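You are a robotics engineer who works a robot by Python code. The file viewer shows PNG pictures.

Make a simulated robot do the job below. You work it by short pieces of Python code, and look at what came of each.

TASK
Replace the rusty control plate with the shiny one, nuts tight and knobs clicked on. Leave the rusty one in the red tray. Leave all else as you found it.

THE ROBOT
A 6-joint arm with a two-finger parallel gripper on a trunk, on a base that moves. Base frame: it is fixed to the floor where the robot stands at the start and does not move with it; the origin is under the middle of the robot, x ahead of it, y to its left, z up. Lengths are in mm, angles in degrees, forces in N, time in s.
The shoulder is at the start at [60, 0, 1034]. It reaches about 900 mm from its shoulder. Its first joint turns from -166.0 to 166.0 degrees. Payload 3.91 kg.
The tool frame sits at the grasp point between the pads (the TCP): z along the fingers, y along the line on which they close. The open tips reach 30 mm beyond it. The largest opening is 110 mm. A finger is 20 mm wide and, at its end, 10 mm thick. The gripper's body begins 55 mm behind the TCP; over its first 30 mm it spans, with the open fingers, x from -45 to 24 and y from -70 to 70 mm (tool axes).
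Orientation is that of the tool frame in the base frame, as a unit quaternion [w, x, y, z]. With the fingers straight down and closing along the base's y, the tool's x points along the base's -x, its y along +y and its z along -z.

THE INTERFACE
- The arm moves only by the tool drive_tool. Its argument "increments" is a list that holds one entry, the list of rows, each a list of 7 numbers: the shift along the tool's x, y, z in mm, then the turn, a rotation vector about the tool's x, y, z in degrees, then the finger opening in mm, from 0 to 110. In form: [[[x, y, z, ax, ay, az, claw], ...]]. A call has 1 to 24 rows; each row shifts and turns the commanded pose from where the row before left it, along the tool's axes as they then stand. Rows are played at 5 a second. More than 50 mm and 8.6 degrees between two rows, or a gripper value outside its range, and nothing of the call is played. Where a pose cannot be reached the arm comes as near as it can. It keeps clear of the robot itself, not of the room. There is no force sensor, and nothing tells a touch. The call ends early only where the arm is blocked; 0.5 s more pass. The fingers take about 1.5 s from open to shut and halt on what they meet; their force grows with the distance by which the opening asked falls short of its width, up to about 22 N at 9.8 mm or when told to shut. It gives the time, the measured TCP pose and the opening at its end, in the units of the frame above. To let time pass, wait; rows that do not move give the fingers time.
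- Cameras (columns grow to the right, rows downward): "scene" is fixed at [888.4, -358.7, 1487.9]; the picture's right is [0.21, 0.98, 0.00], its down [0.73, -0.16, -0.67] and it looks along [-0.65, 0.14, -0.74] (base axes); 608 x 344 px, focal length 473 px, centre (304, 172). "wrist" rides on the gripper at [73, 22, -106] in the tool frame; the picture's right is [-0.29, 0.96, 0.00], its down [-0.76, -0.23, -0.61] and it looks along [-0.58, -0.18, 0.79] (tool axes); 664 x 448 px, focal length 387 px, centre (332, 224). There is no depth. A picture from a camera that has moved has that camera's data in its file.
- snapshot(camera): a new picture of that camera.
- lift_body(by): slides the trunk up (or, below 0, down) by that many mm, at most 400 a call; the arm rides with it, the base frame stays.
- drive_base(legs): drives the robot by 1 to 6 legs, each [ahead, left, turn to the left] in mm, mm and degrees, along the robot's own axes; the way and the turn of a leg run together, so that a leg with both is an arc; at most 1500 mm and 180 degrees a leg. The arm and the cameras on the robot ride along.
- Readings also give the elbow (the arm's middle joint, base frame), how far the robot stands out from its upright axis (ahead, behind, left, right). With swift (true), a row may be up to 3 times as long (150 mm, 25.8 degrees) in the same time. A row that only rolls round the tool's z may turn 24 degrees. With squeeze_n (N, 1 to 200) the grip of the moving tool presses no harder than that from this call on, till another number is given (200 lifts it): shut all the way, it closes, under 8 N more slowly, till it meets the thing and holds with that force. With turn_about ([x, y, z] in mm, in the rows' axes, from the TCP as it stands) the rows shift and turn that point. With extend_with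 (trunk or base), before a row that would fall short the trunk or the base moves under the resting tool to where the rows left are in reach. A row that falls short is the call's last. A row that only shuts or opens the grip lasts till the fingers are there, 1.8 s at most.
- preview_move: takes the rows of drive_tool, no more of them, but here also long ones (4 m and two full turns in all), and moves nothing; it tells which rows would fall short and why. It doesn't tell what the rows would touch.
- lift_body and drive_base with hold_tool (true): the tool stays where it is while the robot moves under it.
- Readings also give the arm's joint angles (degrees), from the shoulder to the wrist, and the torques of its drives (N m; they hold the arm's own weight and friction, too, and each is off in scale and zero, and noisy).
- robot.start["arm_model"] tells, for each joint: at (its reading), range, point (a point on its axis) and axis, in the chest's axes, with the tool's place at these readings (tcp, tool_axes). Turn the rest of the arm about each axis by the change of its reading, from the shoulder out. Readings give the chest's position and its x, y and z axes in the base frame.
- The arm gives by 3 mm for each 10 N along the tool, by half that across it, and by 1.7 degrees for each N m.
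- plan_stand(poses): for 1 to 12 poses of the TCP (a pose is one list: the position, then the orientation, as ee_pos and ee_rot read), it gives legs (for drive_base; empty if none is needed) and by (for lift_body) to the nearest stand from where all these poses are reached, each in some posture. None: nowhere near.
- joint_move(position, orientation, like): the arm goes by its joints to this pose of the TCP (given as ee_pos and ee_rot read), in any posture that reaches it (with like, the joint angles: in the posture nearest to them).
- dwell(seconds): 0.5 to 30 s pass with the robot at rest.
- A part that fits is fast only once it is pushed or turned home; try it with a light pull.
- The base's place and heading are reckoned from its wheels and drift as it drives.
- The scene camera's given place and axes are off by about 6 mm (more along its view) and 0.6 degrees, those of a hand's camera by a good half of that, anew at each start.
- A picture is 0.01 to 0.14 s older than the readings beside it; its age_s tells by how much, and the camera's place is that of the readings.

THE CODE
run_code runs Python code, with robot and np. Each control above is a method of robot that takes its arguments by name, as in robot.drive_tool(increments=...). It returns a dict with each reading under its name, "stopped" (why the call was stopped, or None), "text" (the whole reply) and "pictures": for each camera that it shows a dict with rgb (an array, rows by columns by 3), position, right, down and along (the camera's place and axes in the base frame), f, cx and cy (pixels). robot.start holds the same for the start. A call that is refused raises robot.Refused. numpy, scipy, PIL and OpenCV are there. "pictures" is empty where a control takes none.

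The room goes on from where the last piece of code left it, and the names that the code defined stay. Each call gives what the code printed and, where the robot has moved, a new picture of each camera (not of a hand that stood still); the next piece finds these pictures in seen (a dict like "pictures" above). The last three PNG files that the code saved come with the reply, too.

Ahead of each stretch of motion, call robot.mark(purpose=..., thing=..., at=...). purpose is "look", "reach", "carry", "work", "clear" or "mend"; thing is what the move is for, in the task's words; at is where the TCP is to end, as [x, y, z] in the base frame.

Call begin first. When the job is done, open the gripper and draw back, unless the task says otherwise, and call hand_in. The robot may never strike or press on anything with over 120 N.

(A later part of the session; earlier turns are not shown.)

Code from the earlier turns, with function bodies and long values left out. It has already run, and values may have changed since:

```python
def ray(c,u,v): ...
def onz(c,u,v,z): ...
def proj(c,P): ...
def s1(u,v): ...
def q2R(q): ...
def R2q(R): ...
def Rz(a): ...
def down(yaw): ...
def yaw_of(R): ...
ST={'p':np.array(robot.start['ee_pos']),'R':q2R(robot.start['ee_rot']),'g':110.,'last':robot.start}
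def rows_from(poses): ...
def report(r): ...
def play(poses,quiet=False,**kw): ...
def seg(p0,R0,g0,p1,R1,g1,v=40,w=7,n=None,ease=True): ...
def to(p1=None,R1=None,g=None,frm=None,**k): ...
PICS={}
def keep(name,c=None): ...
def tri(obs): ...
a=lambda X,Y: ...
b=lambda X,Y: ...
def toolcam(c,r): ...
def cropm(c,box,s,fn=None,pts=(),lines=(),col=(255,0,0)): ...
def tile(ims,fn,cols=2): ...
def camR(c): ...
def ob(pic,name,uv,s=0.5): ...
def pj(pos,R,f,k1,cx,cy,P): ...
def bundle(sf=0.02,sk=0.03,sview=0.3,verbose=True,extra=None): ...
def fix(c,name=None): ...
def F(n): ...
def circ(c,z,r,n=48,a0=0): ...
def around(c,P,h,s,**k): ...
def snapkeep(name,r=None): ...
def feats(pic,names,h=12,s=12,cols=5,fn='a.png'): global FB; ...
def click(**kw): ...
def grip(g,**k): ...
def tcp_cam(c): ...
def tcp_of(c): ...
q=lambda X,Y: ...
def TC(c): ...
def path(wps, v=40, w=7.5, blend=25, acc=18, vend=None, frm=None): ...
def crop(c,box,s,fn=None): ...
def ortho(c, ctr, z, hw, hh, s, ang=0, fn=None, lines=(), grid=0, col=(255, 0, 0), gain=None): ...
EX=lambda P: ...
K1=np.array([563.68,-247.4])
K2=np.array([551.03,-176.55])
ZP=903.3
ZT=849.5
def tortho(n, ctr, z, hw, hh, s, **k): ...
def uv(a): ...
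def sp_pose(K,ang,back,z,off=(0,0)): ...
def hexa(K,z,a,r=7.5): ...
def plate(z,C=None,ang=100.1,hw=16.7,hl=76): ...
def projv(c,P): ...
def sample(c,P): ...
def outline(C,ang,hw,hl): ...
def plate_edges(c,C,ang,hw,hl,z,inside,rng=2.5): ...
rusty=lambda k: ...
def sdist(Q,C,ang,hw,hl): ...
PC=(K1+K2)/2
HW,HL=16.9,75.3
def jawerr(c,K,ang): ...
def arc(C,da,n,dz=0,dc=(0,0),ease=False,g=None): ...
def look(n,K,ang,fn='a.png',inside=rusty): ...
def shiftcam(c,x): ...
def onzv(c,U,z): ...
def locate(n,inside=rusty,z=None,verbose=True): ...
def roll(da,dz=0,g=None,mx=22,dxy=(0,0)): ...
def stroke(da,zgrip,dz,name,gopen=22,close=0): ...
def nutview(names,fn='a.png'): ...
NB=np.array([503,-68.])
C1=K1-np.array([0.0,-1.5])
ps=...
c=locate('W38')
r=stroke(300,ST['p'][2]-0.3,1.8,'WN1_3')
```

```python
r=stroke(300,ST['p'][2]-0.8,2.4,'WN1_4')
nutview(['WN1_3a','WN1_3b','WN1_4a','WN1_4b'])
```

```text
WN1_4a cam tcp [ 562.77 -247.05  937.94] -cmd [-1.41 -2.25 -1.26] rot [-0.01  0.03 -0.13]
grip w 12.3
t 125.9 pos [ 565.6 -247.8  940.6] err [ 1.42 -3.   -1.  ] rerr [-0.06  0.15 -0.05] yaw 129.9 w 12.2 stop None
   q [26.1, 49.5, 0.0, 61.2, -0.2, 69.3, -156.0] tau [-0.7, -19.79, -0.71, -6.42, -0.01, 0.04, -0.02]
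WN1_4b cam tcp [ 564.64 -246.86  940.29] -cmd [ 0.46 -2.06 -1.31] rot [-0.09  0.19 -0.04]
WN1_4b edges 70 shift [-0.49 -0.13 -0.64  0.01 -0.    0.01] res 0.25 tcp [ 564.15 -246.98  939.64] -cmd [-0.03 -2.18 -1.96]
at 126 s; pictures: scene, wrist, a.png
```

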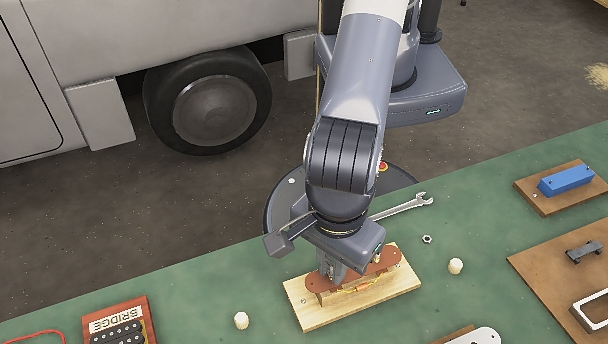

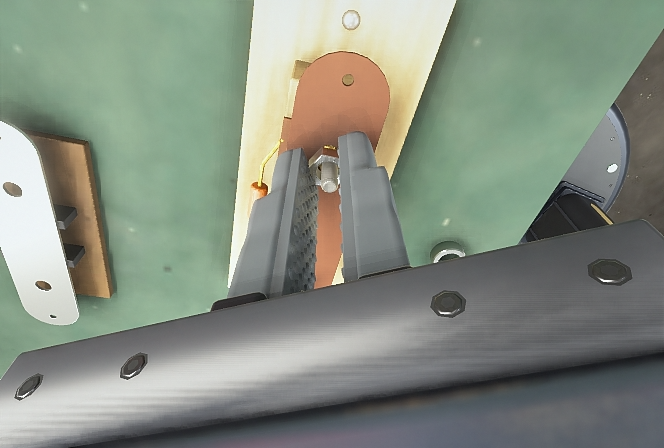

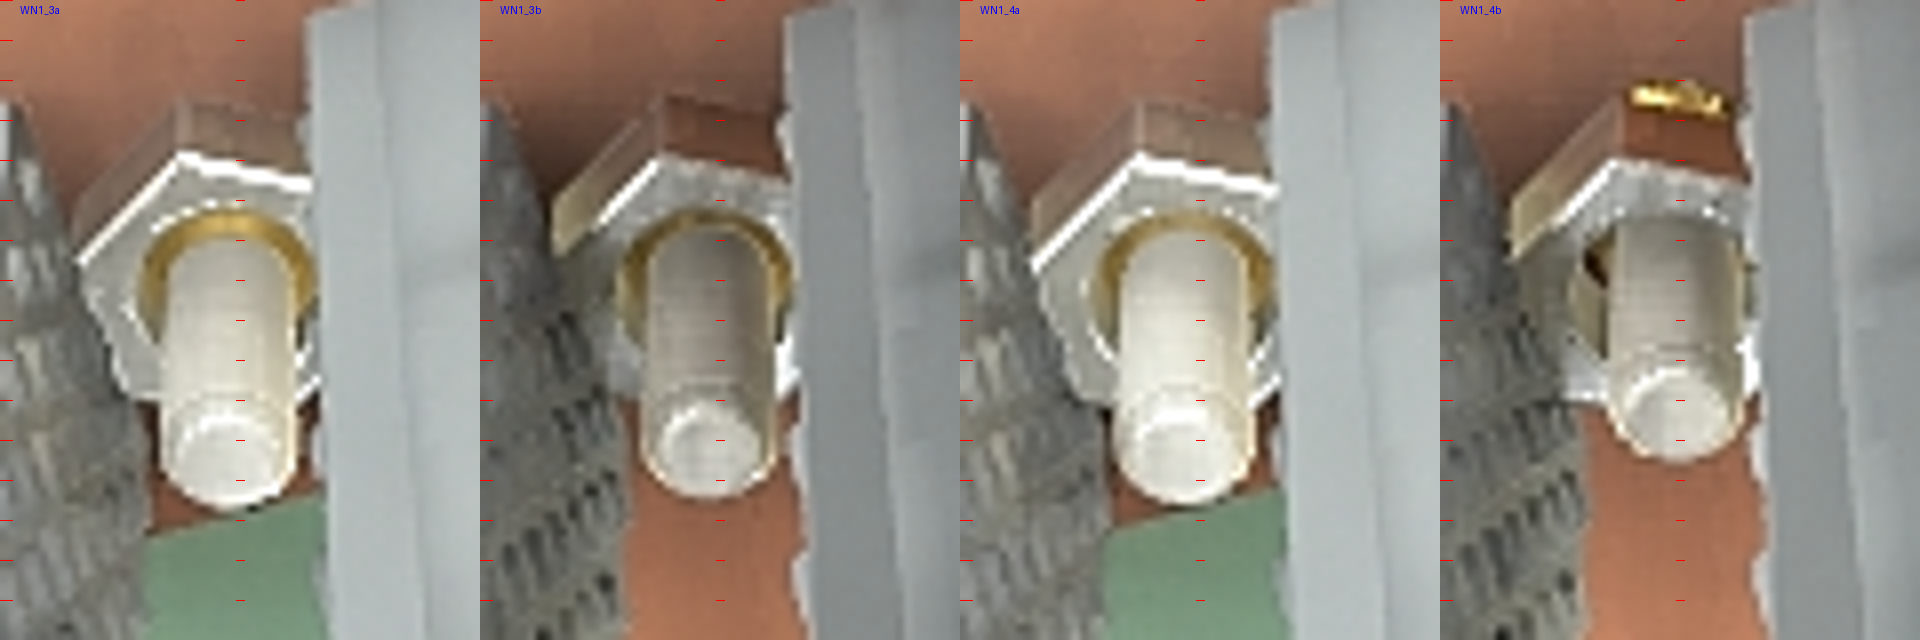

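```python
NA=np.array([514,-360.])
robot.mark(purpose='carry',thing='first nut',at=[*NA,881])
r=play(to(ST['p']+[0,0,27],v=8));snapkeep('W39');NUT1_OFF=(ST['p'].copy(),ST['R'])
assert r['width']>11.5 and r['ee_pos'][2]>964
ps=path([([*NA,969],down(85),None),([*NA,881.6],down(70),None)],blend=35,w=8.5,vend=4,acc=20)
print(len(ps));r=play(ps);snapkeep('W40')
nutview(['WN1_4b','W39','W40'])
```

```text
t 127.5 pos [ 564.3 -247.4  967.2] err [ 0.12 -2.6  -1.4 ] rerr [-0.21  0.1  -0.21] yaw 129.8 w 12.2 stop None
   q [26.0, 47.6, 0.0, 59.6, -0.2, 72.9, -155.8] tau [-0.48, -19.47, -0.39, -6.31, -0.04, -0.09, -0.09]
W39 cam tcp [ 563.93 -246.58  968.16] -cmd [-0.25 -1.78 -0.44] rot [-0.14  0.17 -0.2 ]
14
t 130.5 pos [ 513.6 -362.4  880.9] err [-0.4 -2.4 -0.7] rerr [0.25 0.04 0.05] yaw 70.0 w 12.2 stop None
   q [38.7, 57.1, 0.0, 58.1, 0.2, 64.9, -108.9] tau [-0.43, -19.94, -0.57, -5.8, -0.09, -0.13, -0.03]
W40 cam tcp [ 513.73 -362.14  880.53] -cmd [-0.27 -2.14 -1.07] rot [ 0.19 -0.    0.06]
at 131 s; pictures: scene, wrist, a.png
```

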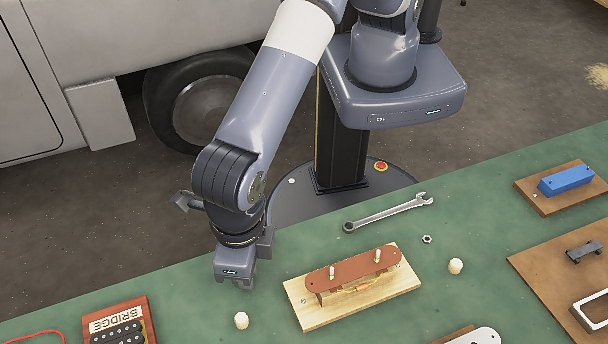

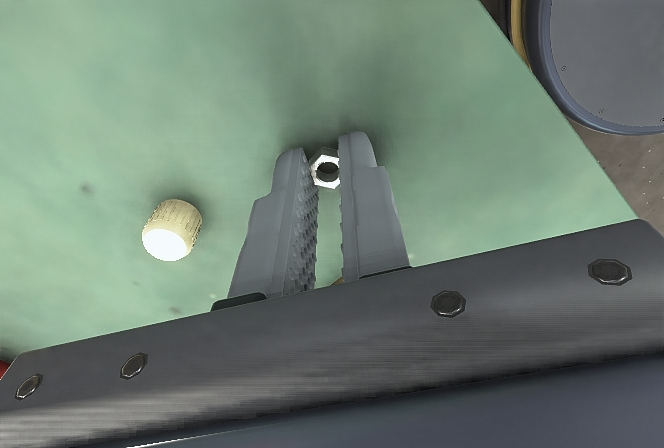

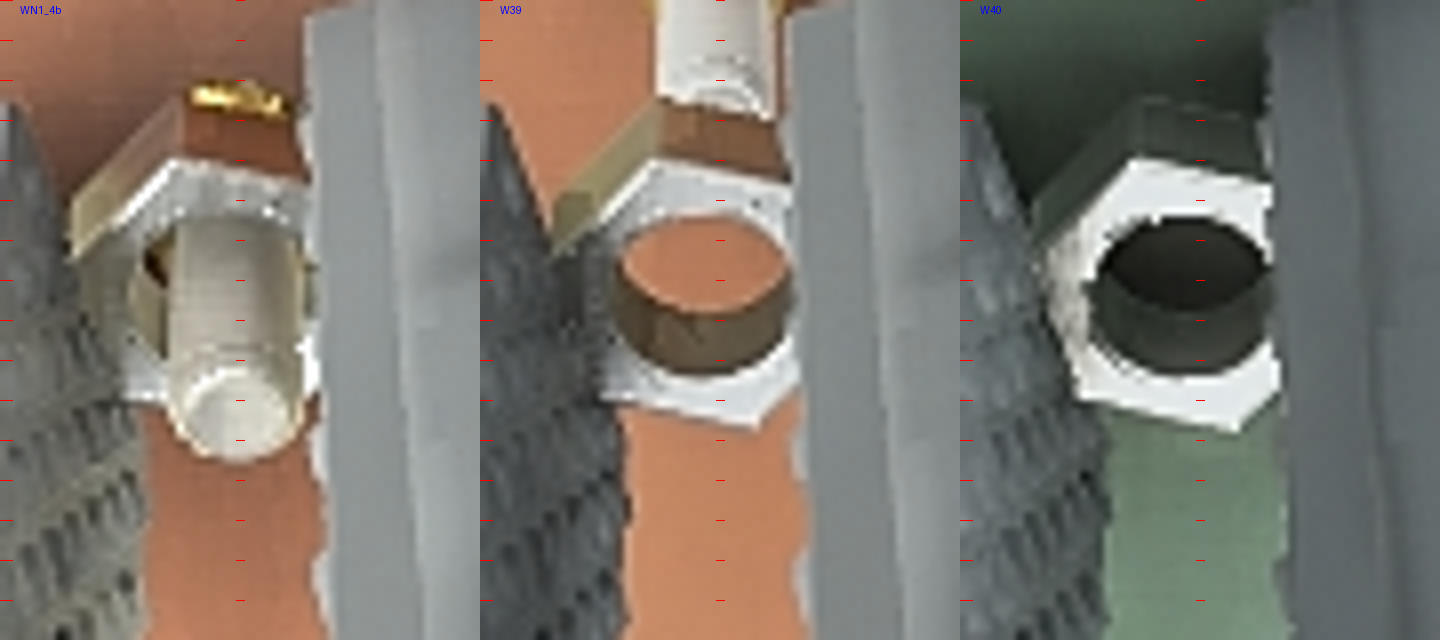

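```python
cap,res_=tri([(locate('W32',verbose=False),404,58),(locate('W37',verbose=False),223,99),(locate('W25',verbose=False),242,131),(locate('W23',verbose=False),216,95),(F('W8'),252,46),(F('W2'),307,167)])
d=cap[:2]-PC;print('cap',cap,res_,'along',d@uv(100.1),'across',d@uv(10.1))
for nm,o in {'block corner':[(locate('W37',verbose=False),363,67),(locate('WN1_4b',verbose=False),300,68)]}.items():
    P,res_=tri(o);d=P[:2]-PC;print(nm,P,res_,d@uv(100.1),d@uv(10.1))
crop(PICS['W37'],(80,30,440,240),5,'a.png')
crop(PICS['W35'],(0,160,260,380),6,'b.png')
crop(PICS['W34'],(0,0,140,240),6,'c.png')
```

```text
cap [ 582.96 -207.49  891.92] [[0.3, 0.8], [1.0, 0.2], [0.3, 1.1], [1.3, -0.0], [0.6, 0.4], [-0.1, -0.2]] along -0.07165251357622981 across 25.990498341910488
block corner [ 584.41 -266.82  877.26] [[0.3, -0.6], [0.4, 0.7]] -58.739501203051404 17.019119874098266
at 131 s; pictures: a.png, b.png, c.png
```

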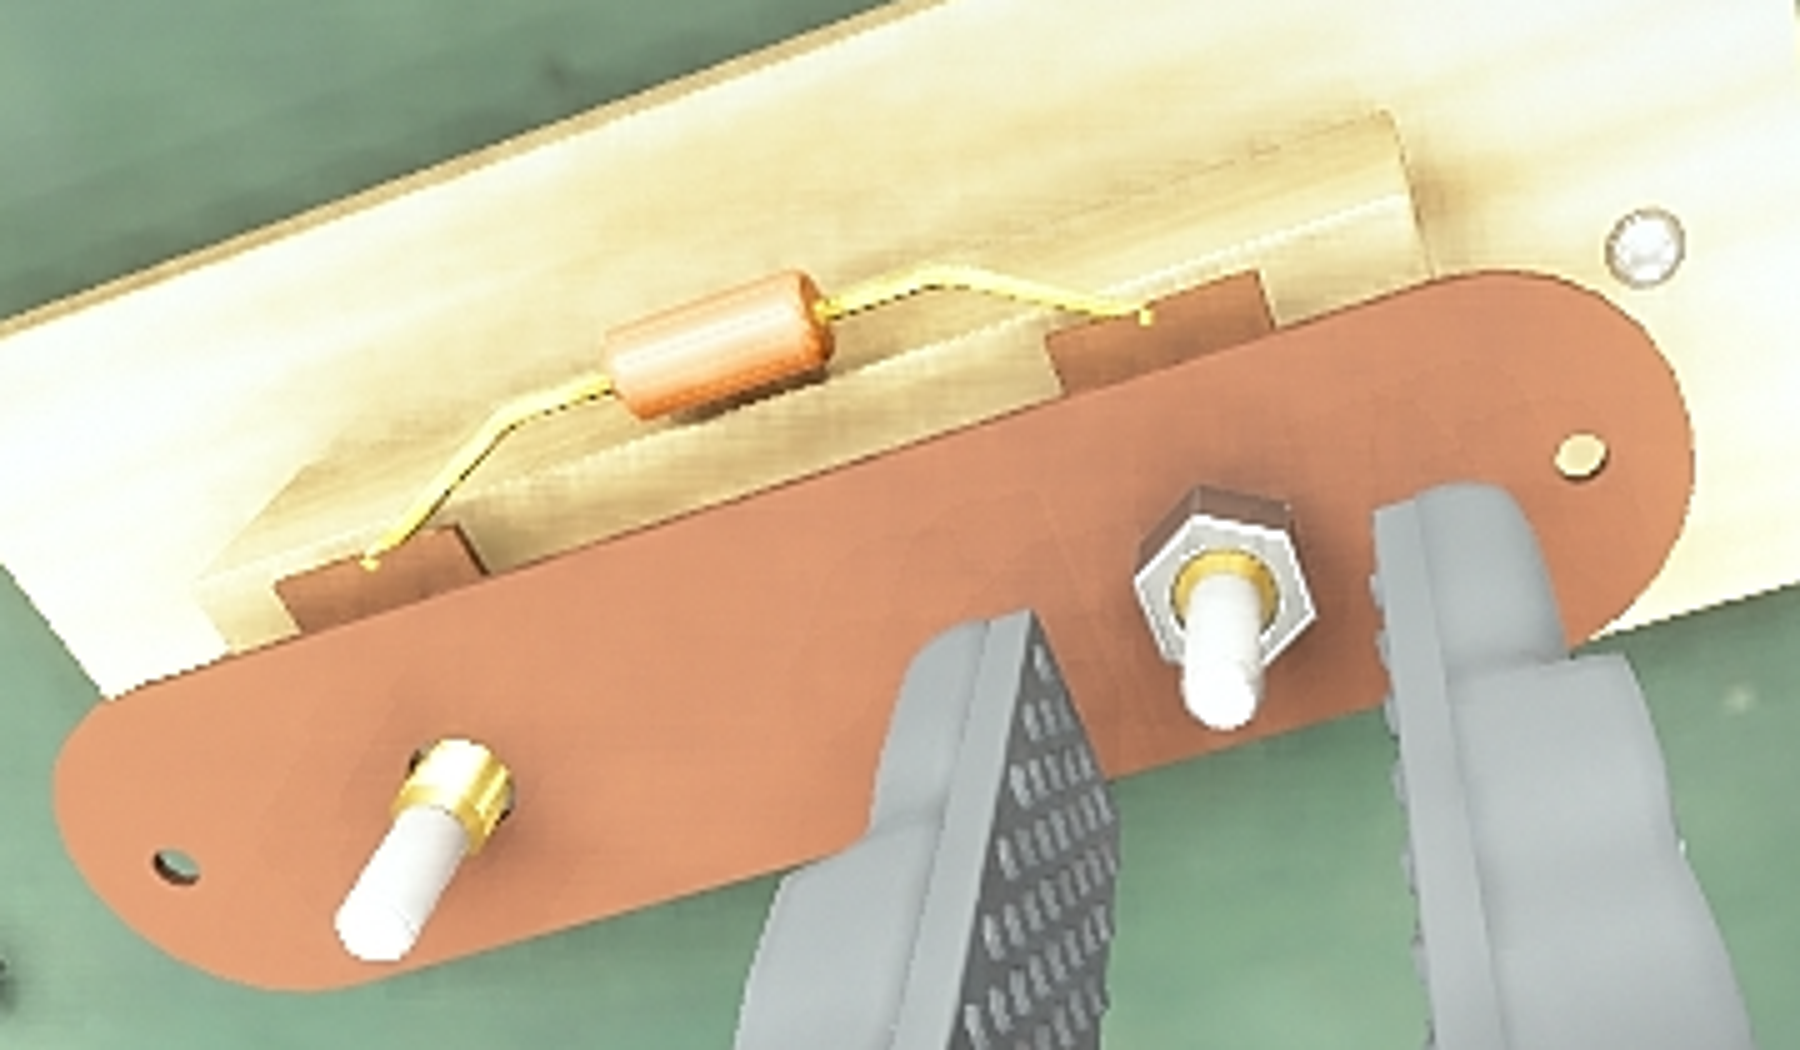

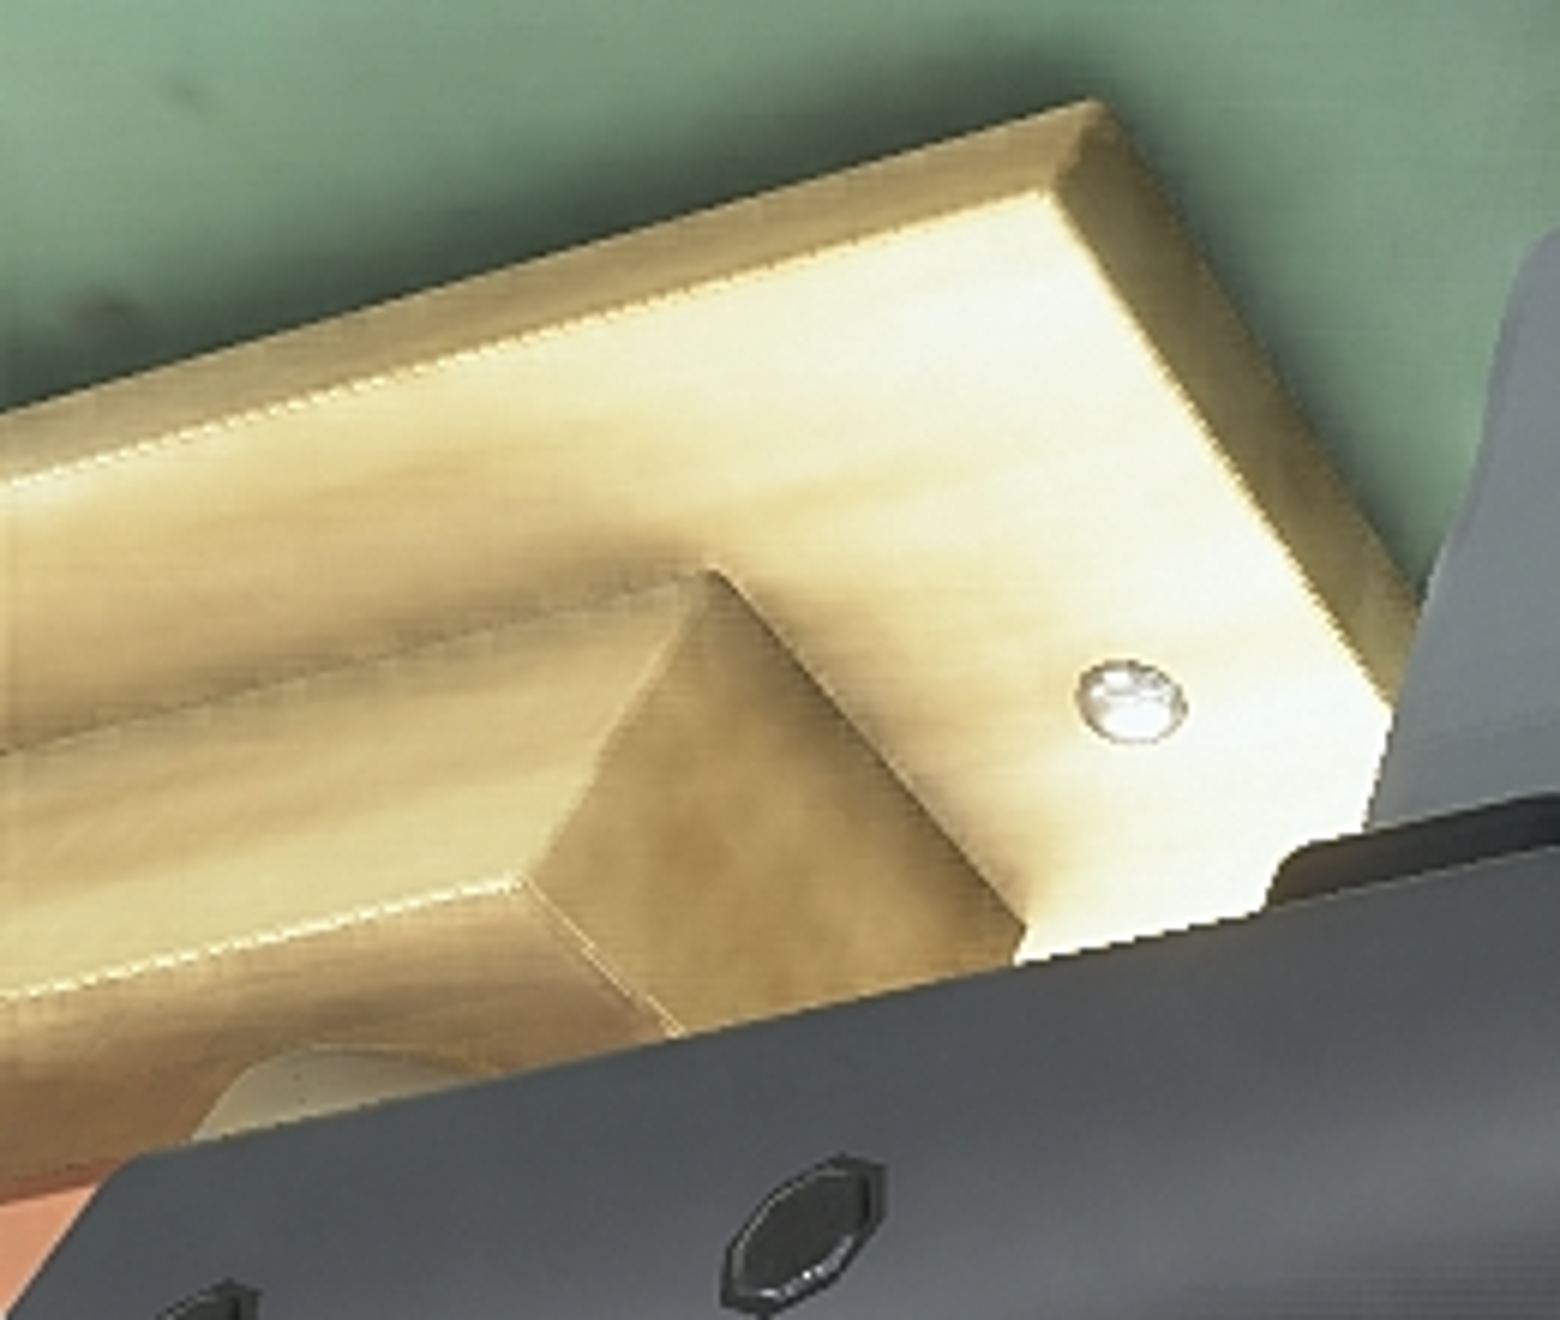

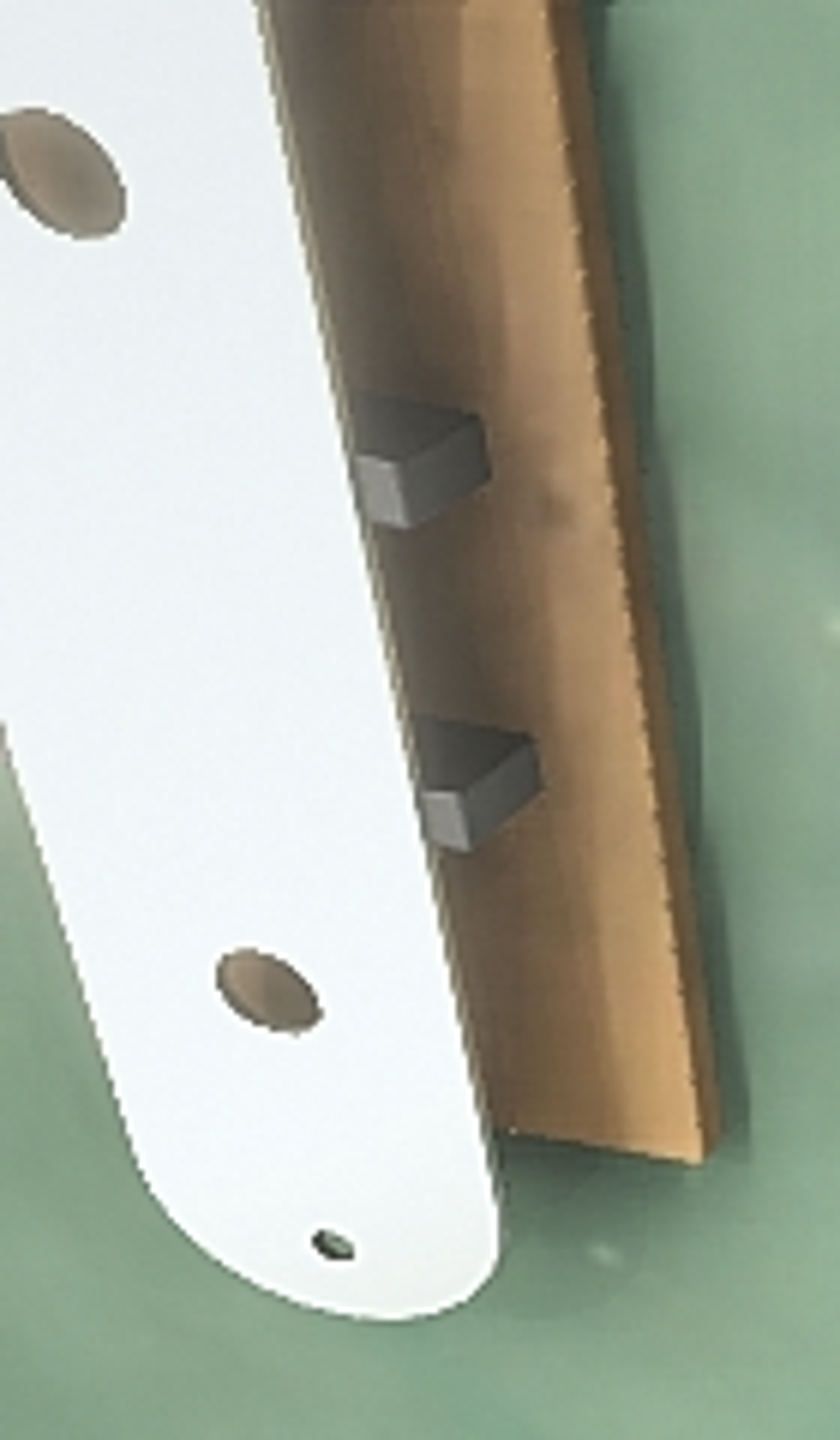

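```python
c1=F('W1')
print('leg',onz(F('W0'),275,135,0),onz(F('W0'),640,115,0))
for n,uvs in(('W15',[(137,0),(185,103),(240,205)]),('W19',[(0,90),(133,328)]),('W8',[(577,0),(565,230)])):
    print(n,[ (np.round(onz(F(n),u,v,ZT)[:2]),round(onz(F(n),u,v,ZT)[:2]@uv(10.1))) for u,v in uvs])
TCt=np.array([805,-360.])
tile([ortho(c1,TCt,868,150,100,4,100.1,grid=20),ortho(c1,TCt,852,150,100,4,100.1,grid=20)],'a.png',1)
tile([ortho(F(n),TCt,868,150,100,3,100.1,grid=20) for n in('W17','W19','W2','W6')],'b.png',2)
```

```text
leg [ 600.06 -670.26    0.  ] [868.96 429.5    0.  ]
W15 [(array([384., -29.]), 373), (array([388., -61.]), 371), (array([ 396., -105.]), 372)]
W19 [(array([ 431., -304.]), 371), (array([ 462., -482.]), 370)]
W8 [(array([ 413., -200.]), 372), (array([382., -38.]), 369)]
at 131 s; pictures: a.png, b.png
```

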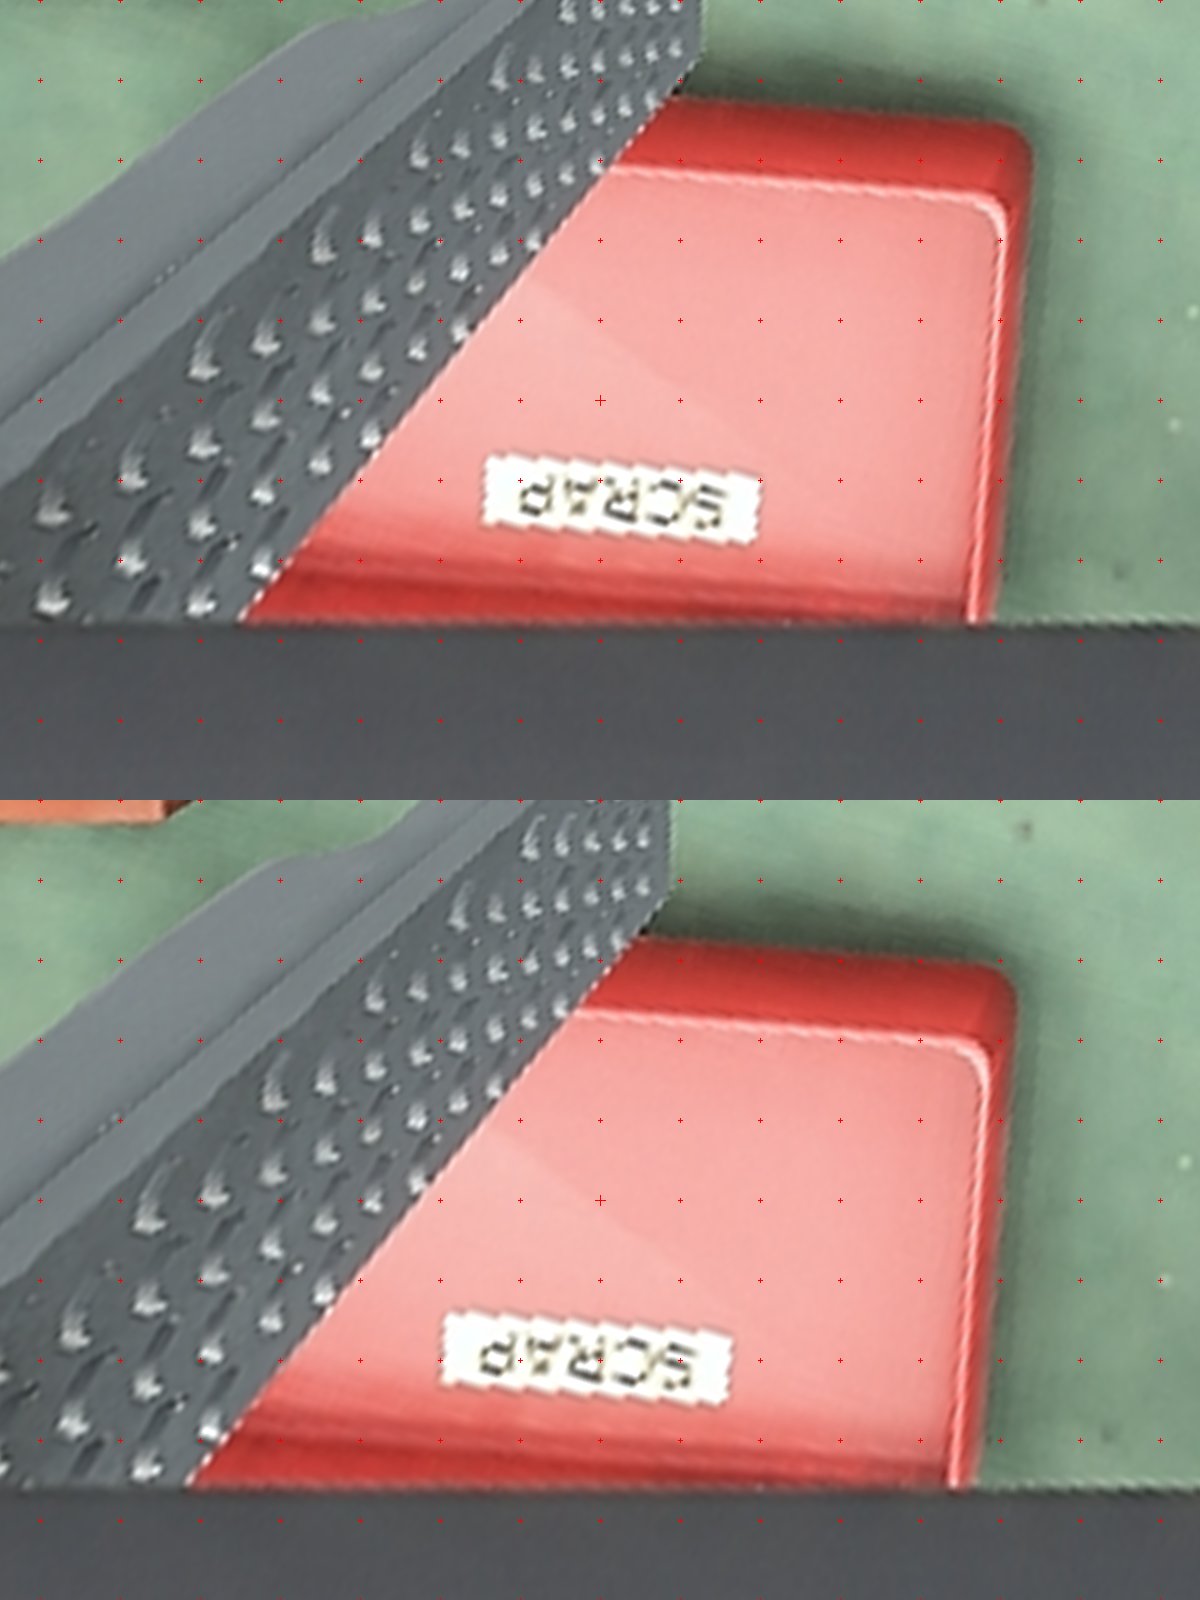

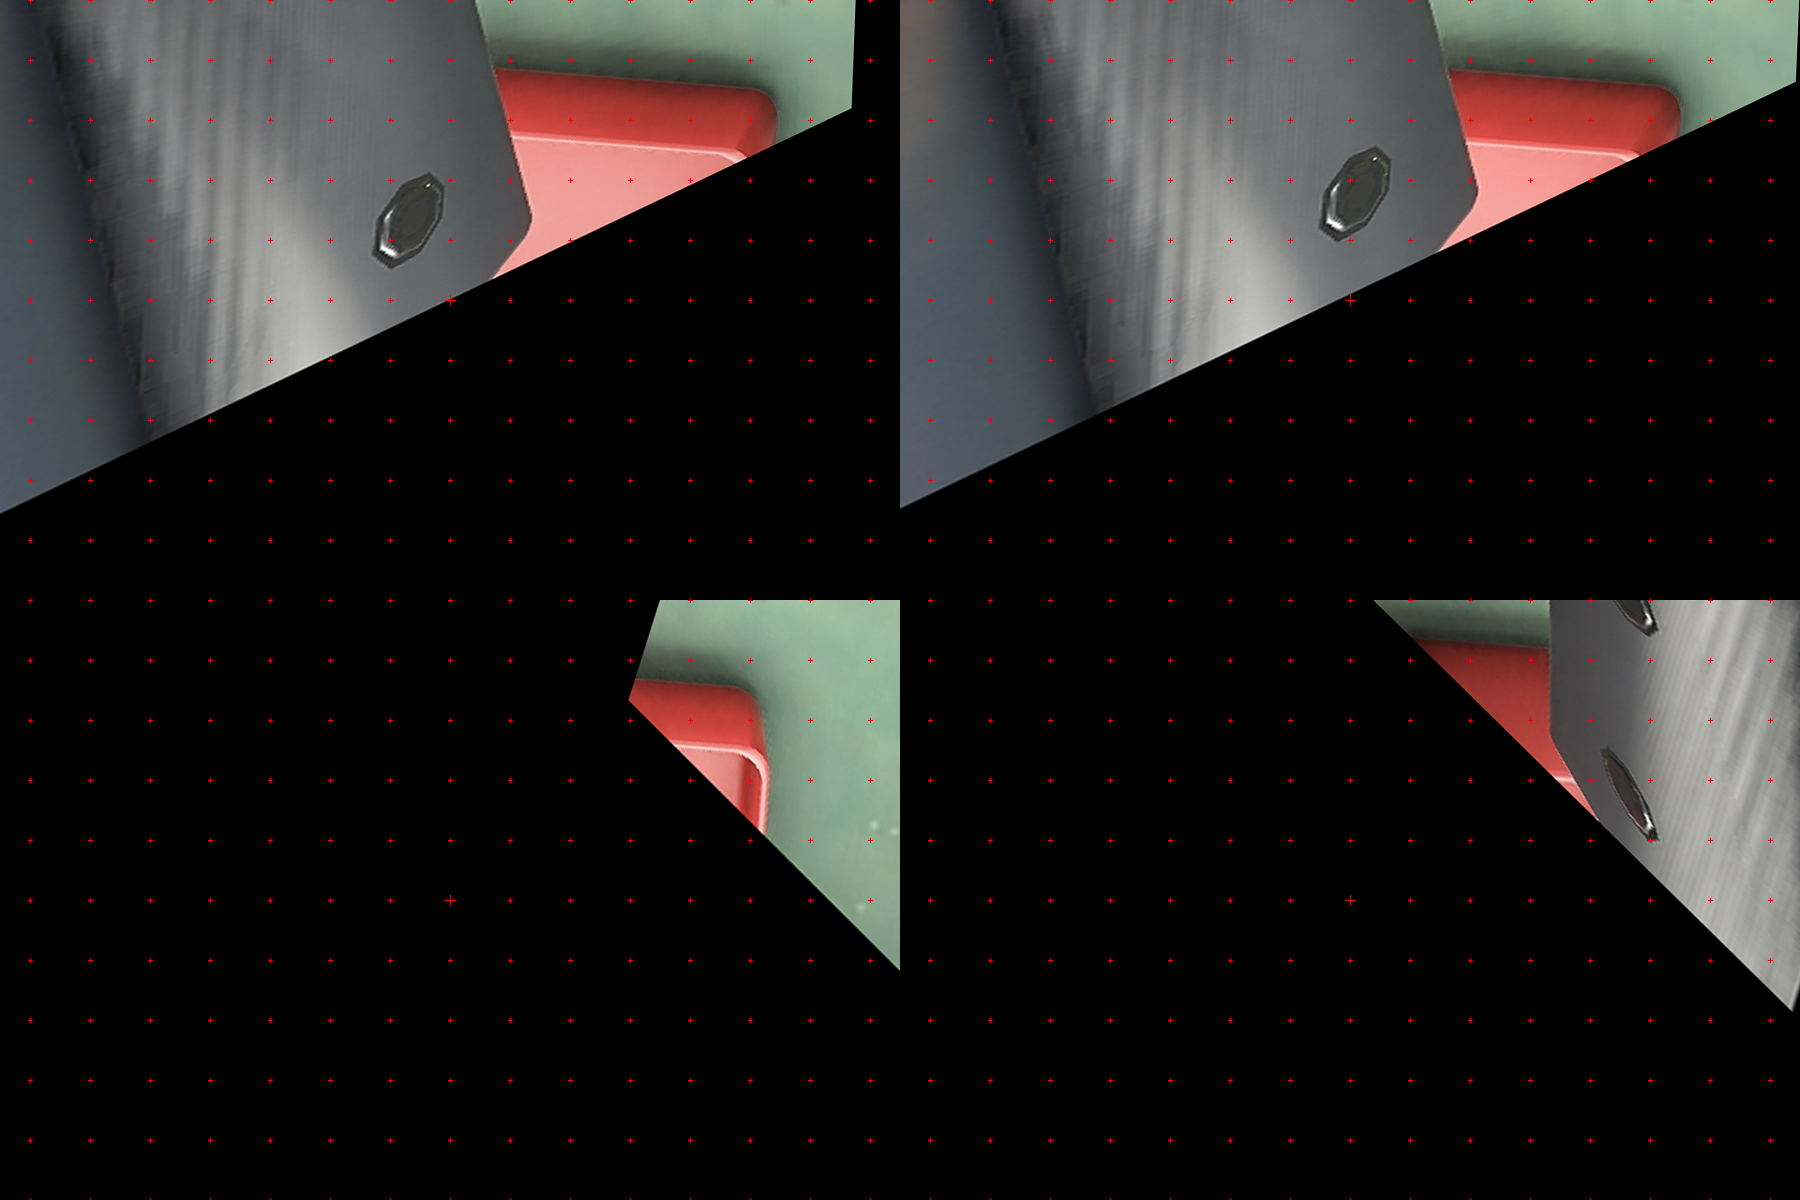

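```python
robot.mark(purpose='clear',thing='first nut',at=[*NA,930])
r=play([(ST['p'],ST['R'],24)],quiet=True);snapkeep('W41');PUTN1=(ST['p'].copy(),ST['R'])
robot.mark(purpose='reach',thing='rusty plate',at=[*PC,928.7])
E0=np.array([-0.1,-2.3,-1.3]);CP=PC-E0[:2]
ps=path([([*NA,975],down(75),30),([*CP,975],down(100.2),46),([*CP,950],down(100.2),46)],blend=[35,12],v=45,w=8.5,acc=20,vend=8)
print(len(ps));r=play(ps);snapkeep('W42')
c=locate('W42');print(yaw_of(c['tR']))
ortho(c,PC,ZP,85,30,10,100.1,fn='a.png',lines=[plate(0,PC,100.1,HW,HL),circ(K1,0,4.5),circ(K2,0,4.5)])
```

```text
W41 cam tcp [ 513.51 -362.34  880.68] -cmd [-0.49 -2.34 -0.92] rot [0.19 0.   0.06]
10
t 133.6 pos [ 556.2 -212.   948.4] err [-1.25 -2.32 -1.6 ] rerr [-0.01  0.16 -0.06] yaw 100.1 w 46.1 stop None
   q [23.2, 45.8, 0.0, 66.4, -0.1, 68.0, -123.2] tau [-0.09, -18.32, -0.3, -6.51, 0.0, 0.08, -0.05]
W42 cam tcp [ 556.4  -211.72  948.79] -cmd [-1.05 -2.04 -1.21] rot [ 0.04  0.22 -0.07]
W42 edges 153 shift [ 0.   -0.3  -0.24  0.    0.   -0.1 ] res 0.28 tcp [ 556.4  -212.02  948.55] -cmd [-1.05 -2.34 -1.45]
100.02834987307808
at 134 s; pictures: scene, wrist, a.png
```

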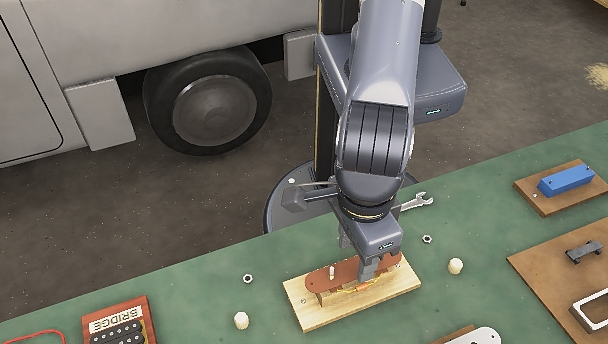

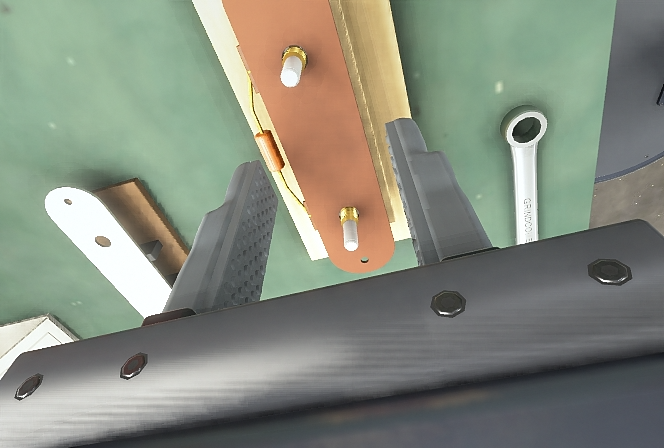

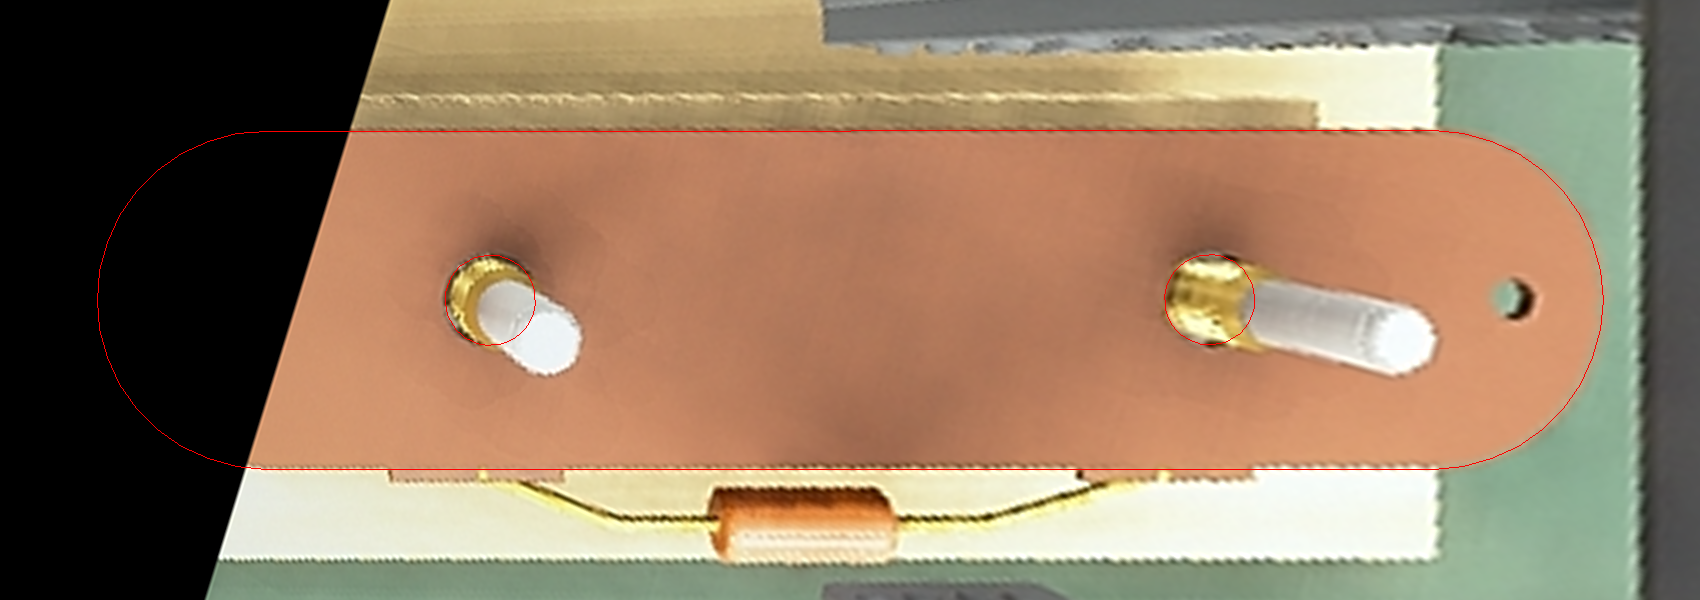

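```python
r=play(to([ST['p'][0]+0.95,ST['p'][1]+0.05,930.1],down(100.25),44,v=12));snapkeep('W43');c=locate('W43')
assert np.linalg.norm(c['tp'][:2]-PC)<1.2 and 927.3<c['tp'][2]<930.2
r=grip(0);snapkeep('W44');c=locate('W44');GPL=(ST['p'].copy(),ST['R'])
robot.mark(purpose='work',thing='rusty plate',at=[*PC,968])
assert 30<r['width']<35
r=play(to(ST['p']+[0,0,40],v=7));snapkeep('W45')
tile([crop(PICS[n],(200,0,460,310),3) for n in('W44','W45')],'a.png')
```

```text
t 134.5 pos [ 559.  -212.1  928.2] err [ 0.59 -2.47 -1.9 ] rerr [ 0.07  0.09 -0.11] yaw 100.1 w 44.6 stop None
   q [23.1, 47.4, 0.0, 67.3, 0.0, 65.3, -123.1] tau [-0.4, -19.34, -0.68, -5.94, -0.06, -0.13, -0.08]
W43 cam tcp [ 558.03 -211.85  927.99] -cmd [-0.38 -2.22 -2.11] rot [ 0.07  0.04 -0.14]
W43 edges 117 shift [-0.01 -0.11  0.28  0.   -0.   -0.09] res 0.25 tcp [ 558.02 -211.96  928.27] -cmd [-0.38 -2.34 -1.83]
t 135.3 pos [ 558.6 -212.   928.5] err [ 0.19 -2.38 -1.6 ] rerr [-0.01  0.16 -0.11] yaw 100.1 w 33.3 stop None
   q [23.1, 47.4, 0.0, 67.3, -0.1, 65.4, -123.1] tau [-0.84, -19.16, -0.31, -6.41, -0.05, -0.02, -0.03]
W44 cam tcp [ 557.7  -211.74  928.29] -cmd [-0.71 -2.12 -1.81] rot [ 0.02  0.12 -0.14]
W44 edges 89 shift [-0.47 -0.28  0.46  0.01  0.   -0.  ] res 0.32 tcp [ 557.23 -212.02  928.74] -cmd [-1.18 -2.4  -1.36]
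t 137.4 pos [ 557.2 -212.3  969.2] err [-1.21 -2.68 -0.9 ] rerr [-0.01  0.16 -0.11] yaw 100.1 w 33.2 stop None
   q [23.1, 44.4, 0.0, 64.9, -0.1, 70.8, -123.1] tau [-0.95, -18.98, -0.59, -6.47, -0.07, -0.02, -0.03]
W45 cam tcp [ 557.19 -211.96  969.42] -cmd [-1.22 -2.34 -0.68] rot [ 0.02  0.17 -0.16]
at 137 s; pictures: scene, wrist, a.png
```

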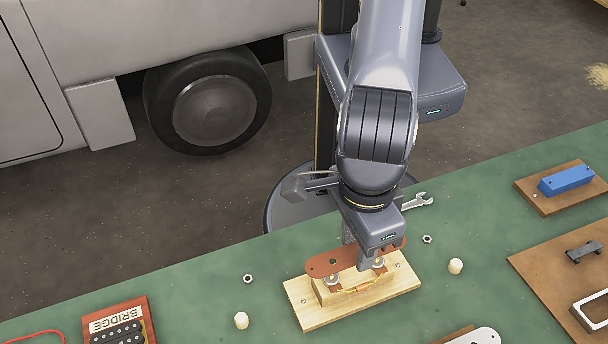

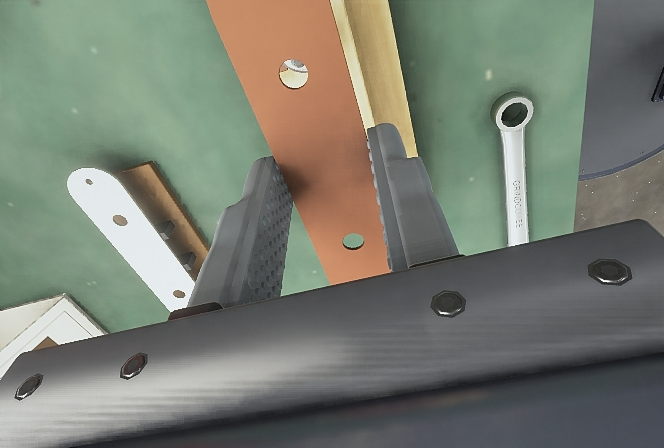

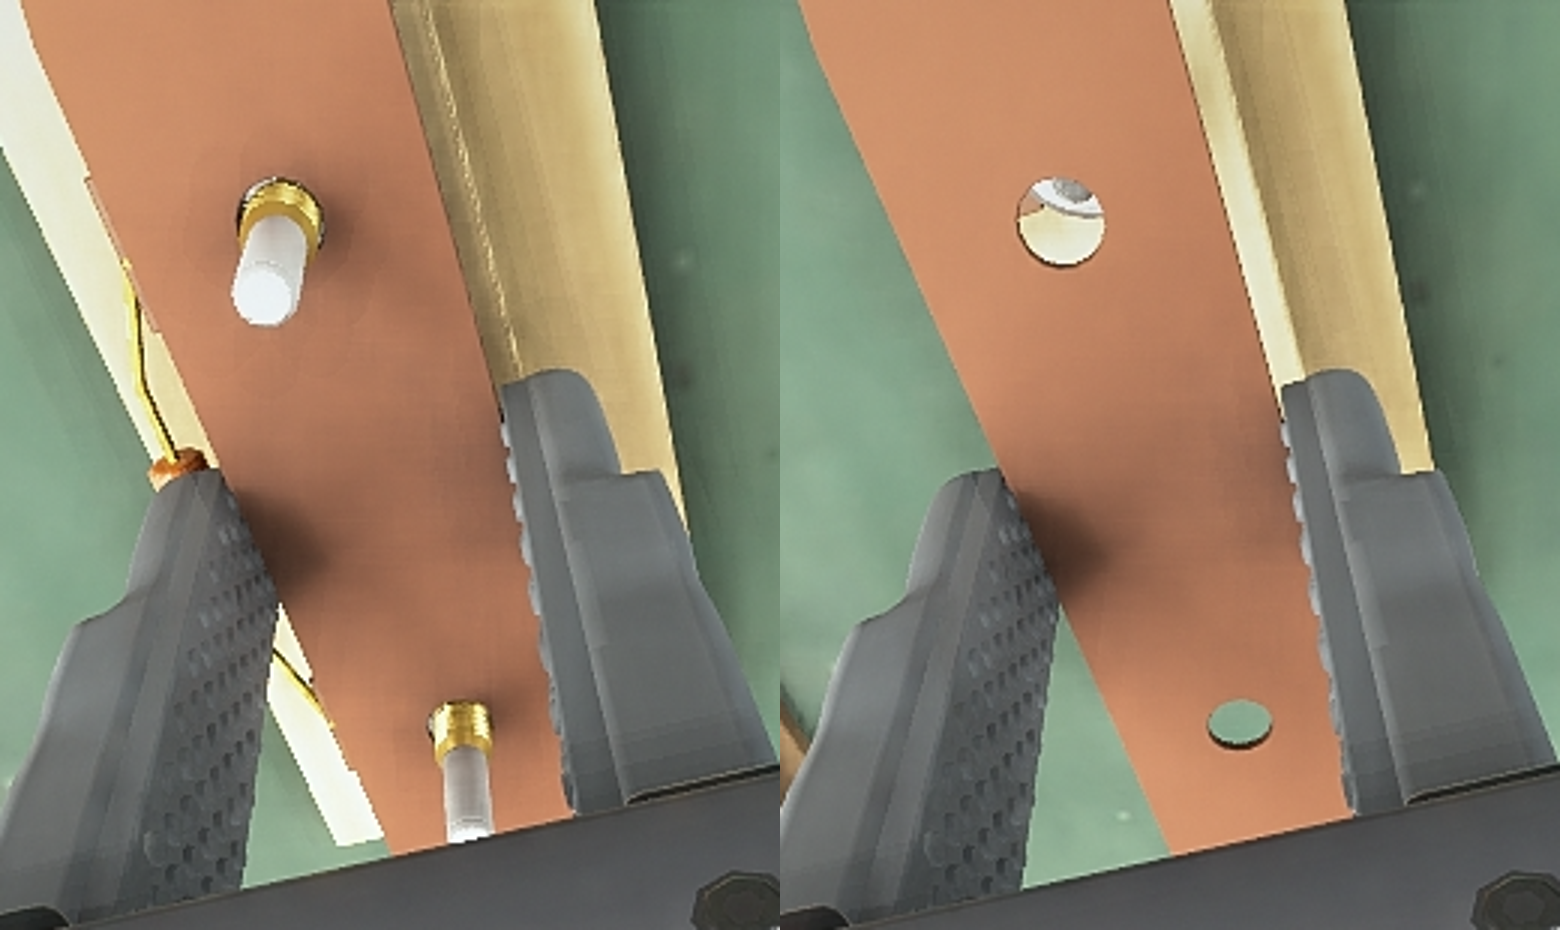

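```python
TP=np.array([790,-354.])
print(robot.plan_stand(poses=[[*TP,882,*R2q(down(96))],[*TP,940,*R2q(down(96))],[693,-116,897,*R2q(down(100))],[434,-88,880,*R2q(down(-78.5))]])['text'])
print(ST['last']['text'])
```

```text
legs: [[225.0, -225.0, 0.0]]
by: -100.0
clock: 137.4
ee_pos: [557.2, -212.3, 969.2]
ee_rot: [0.001, 0.767, -0.642, -0.001]
width: 33.2
joint angles: [23.1, 44.4, 0.0, 64.9, -0.1, 70.8, -123.1]
joint torques: [-0.95, -18.98, -0.59, -6.47, -0.07, -0.02, -0.03]
elbow: [272.5, -95.0, 1314.2]
joints allow a turn about the tool's z of: [290.0, -50.0]
trunk travel left (down, up): [-474.0, 116.0]
robot x, y, heading: [-0.3, -0.1, 0.1]
stands out: [617.0, 296.0, 296.0, 314.0]
chest position: [1.3, 0.1, 1032.8]
chest axes: [[1.0, 0.0, -0.0009], [0.0, 1.0, 0.0001], [0.0009, -0.0001, 1.0]]
at 137 s; pictures: scene, wrist
```

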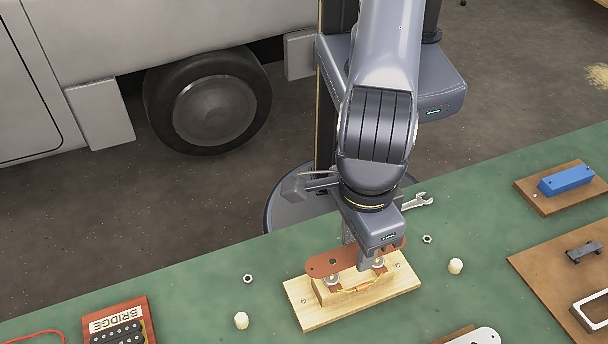

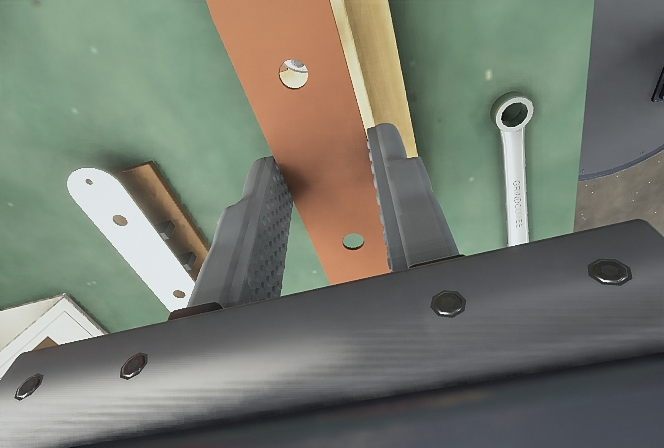

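```python
robot.mark(purpose='carry',thing='rusty plate to the red tray',at=[*TP,882])
rb0=ST['last']
r=robot.drive_base(legs=[[120,-150,0]]);print(r['text']);ST['last']=r
```

```text
clock: 139.0
ee_pos: [678.2, -364.1, 969.8]
ee_rot: [0.0, 0.766, -0.643, -0.001]
width: 33.2
joint angles: [23.1, 44.3, 0.0, 65.0, -0.1, 70.7, -123.1]
joint torques: [-0.76, -18.33, -0.56, -7.19, -0.15, 0.03, 0.05]
elbow: [397.5, -243.7, 1313.5]
trunk travel left (down, up): [-474.0, 116.0]
robot x, y, heading: [127.3, -148.4, -0.3]
stands out: [617.0, 296.0, 296.0, 313.0]
chest position: [122.4, -148.7, 1033.5]
chest axes: [[1.0, -0.0033, -0.0006], [0.0033, 1.0, -0.0003], [0.0006, 0.0003, 1.0]]
at 139 s; pictures: scene, wrist
```

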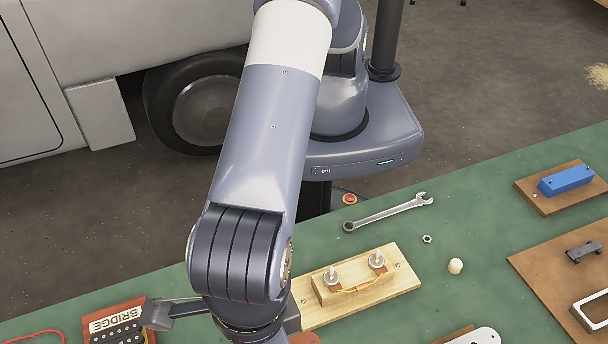

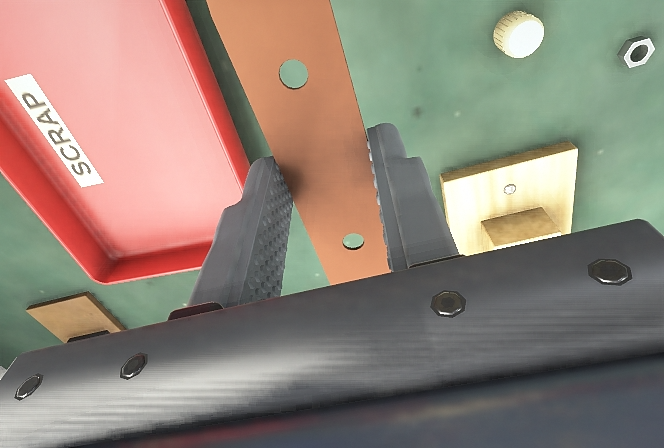

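```python
ST['p']=np.array(r['ee_pos']);ST['R']=down(100.0)
snapkeep('W46');S46=keep('S46',seen['scene'])
print({k:v for k,v in S46.items() if k!='rgb'})
feats('W46',['b1','b2','screw1','blk1'],h=20,s=10,cols=4,fn='a.png')
tile([ortho(F('W46'),TCt,z,150,100,4,100.1,grid=20) for z in(852,873)],'b.png',1)
```

```text
W46 cam tcp [ 677.74 -363.69  969.53] -cmd [-0.46  0.41 -0.27] rot [ 0.03  0.09 -0.09]
{'position': array([ 888.4, -358.7, 1487.9]), 'right': array([0.21, 0.98, 0.  ]), 'down': array([ 0.73, -0.16, -0.67]), 'along': array([-0.65,  0.14, -0.74]), 'f': 472.6, 'cx': 304.0, 'cy': 172.0, 'age_s': 0.065}
at 139 s; pictures: a.png, b.png
```

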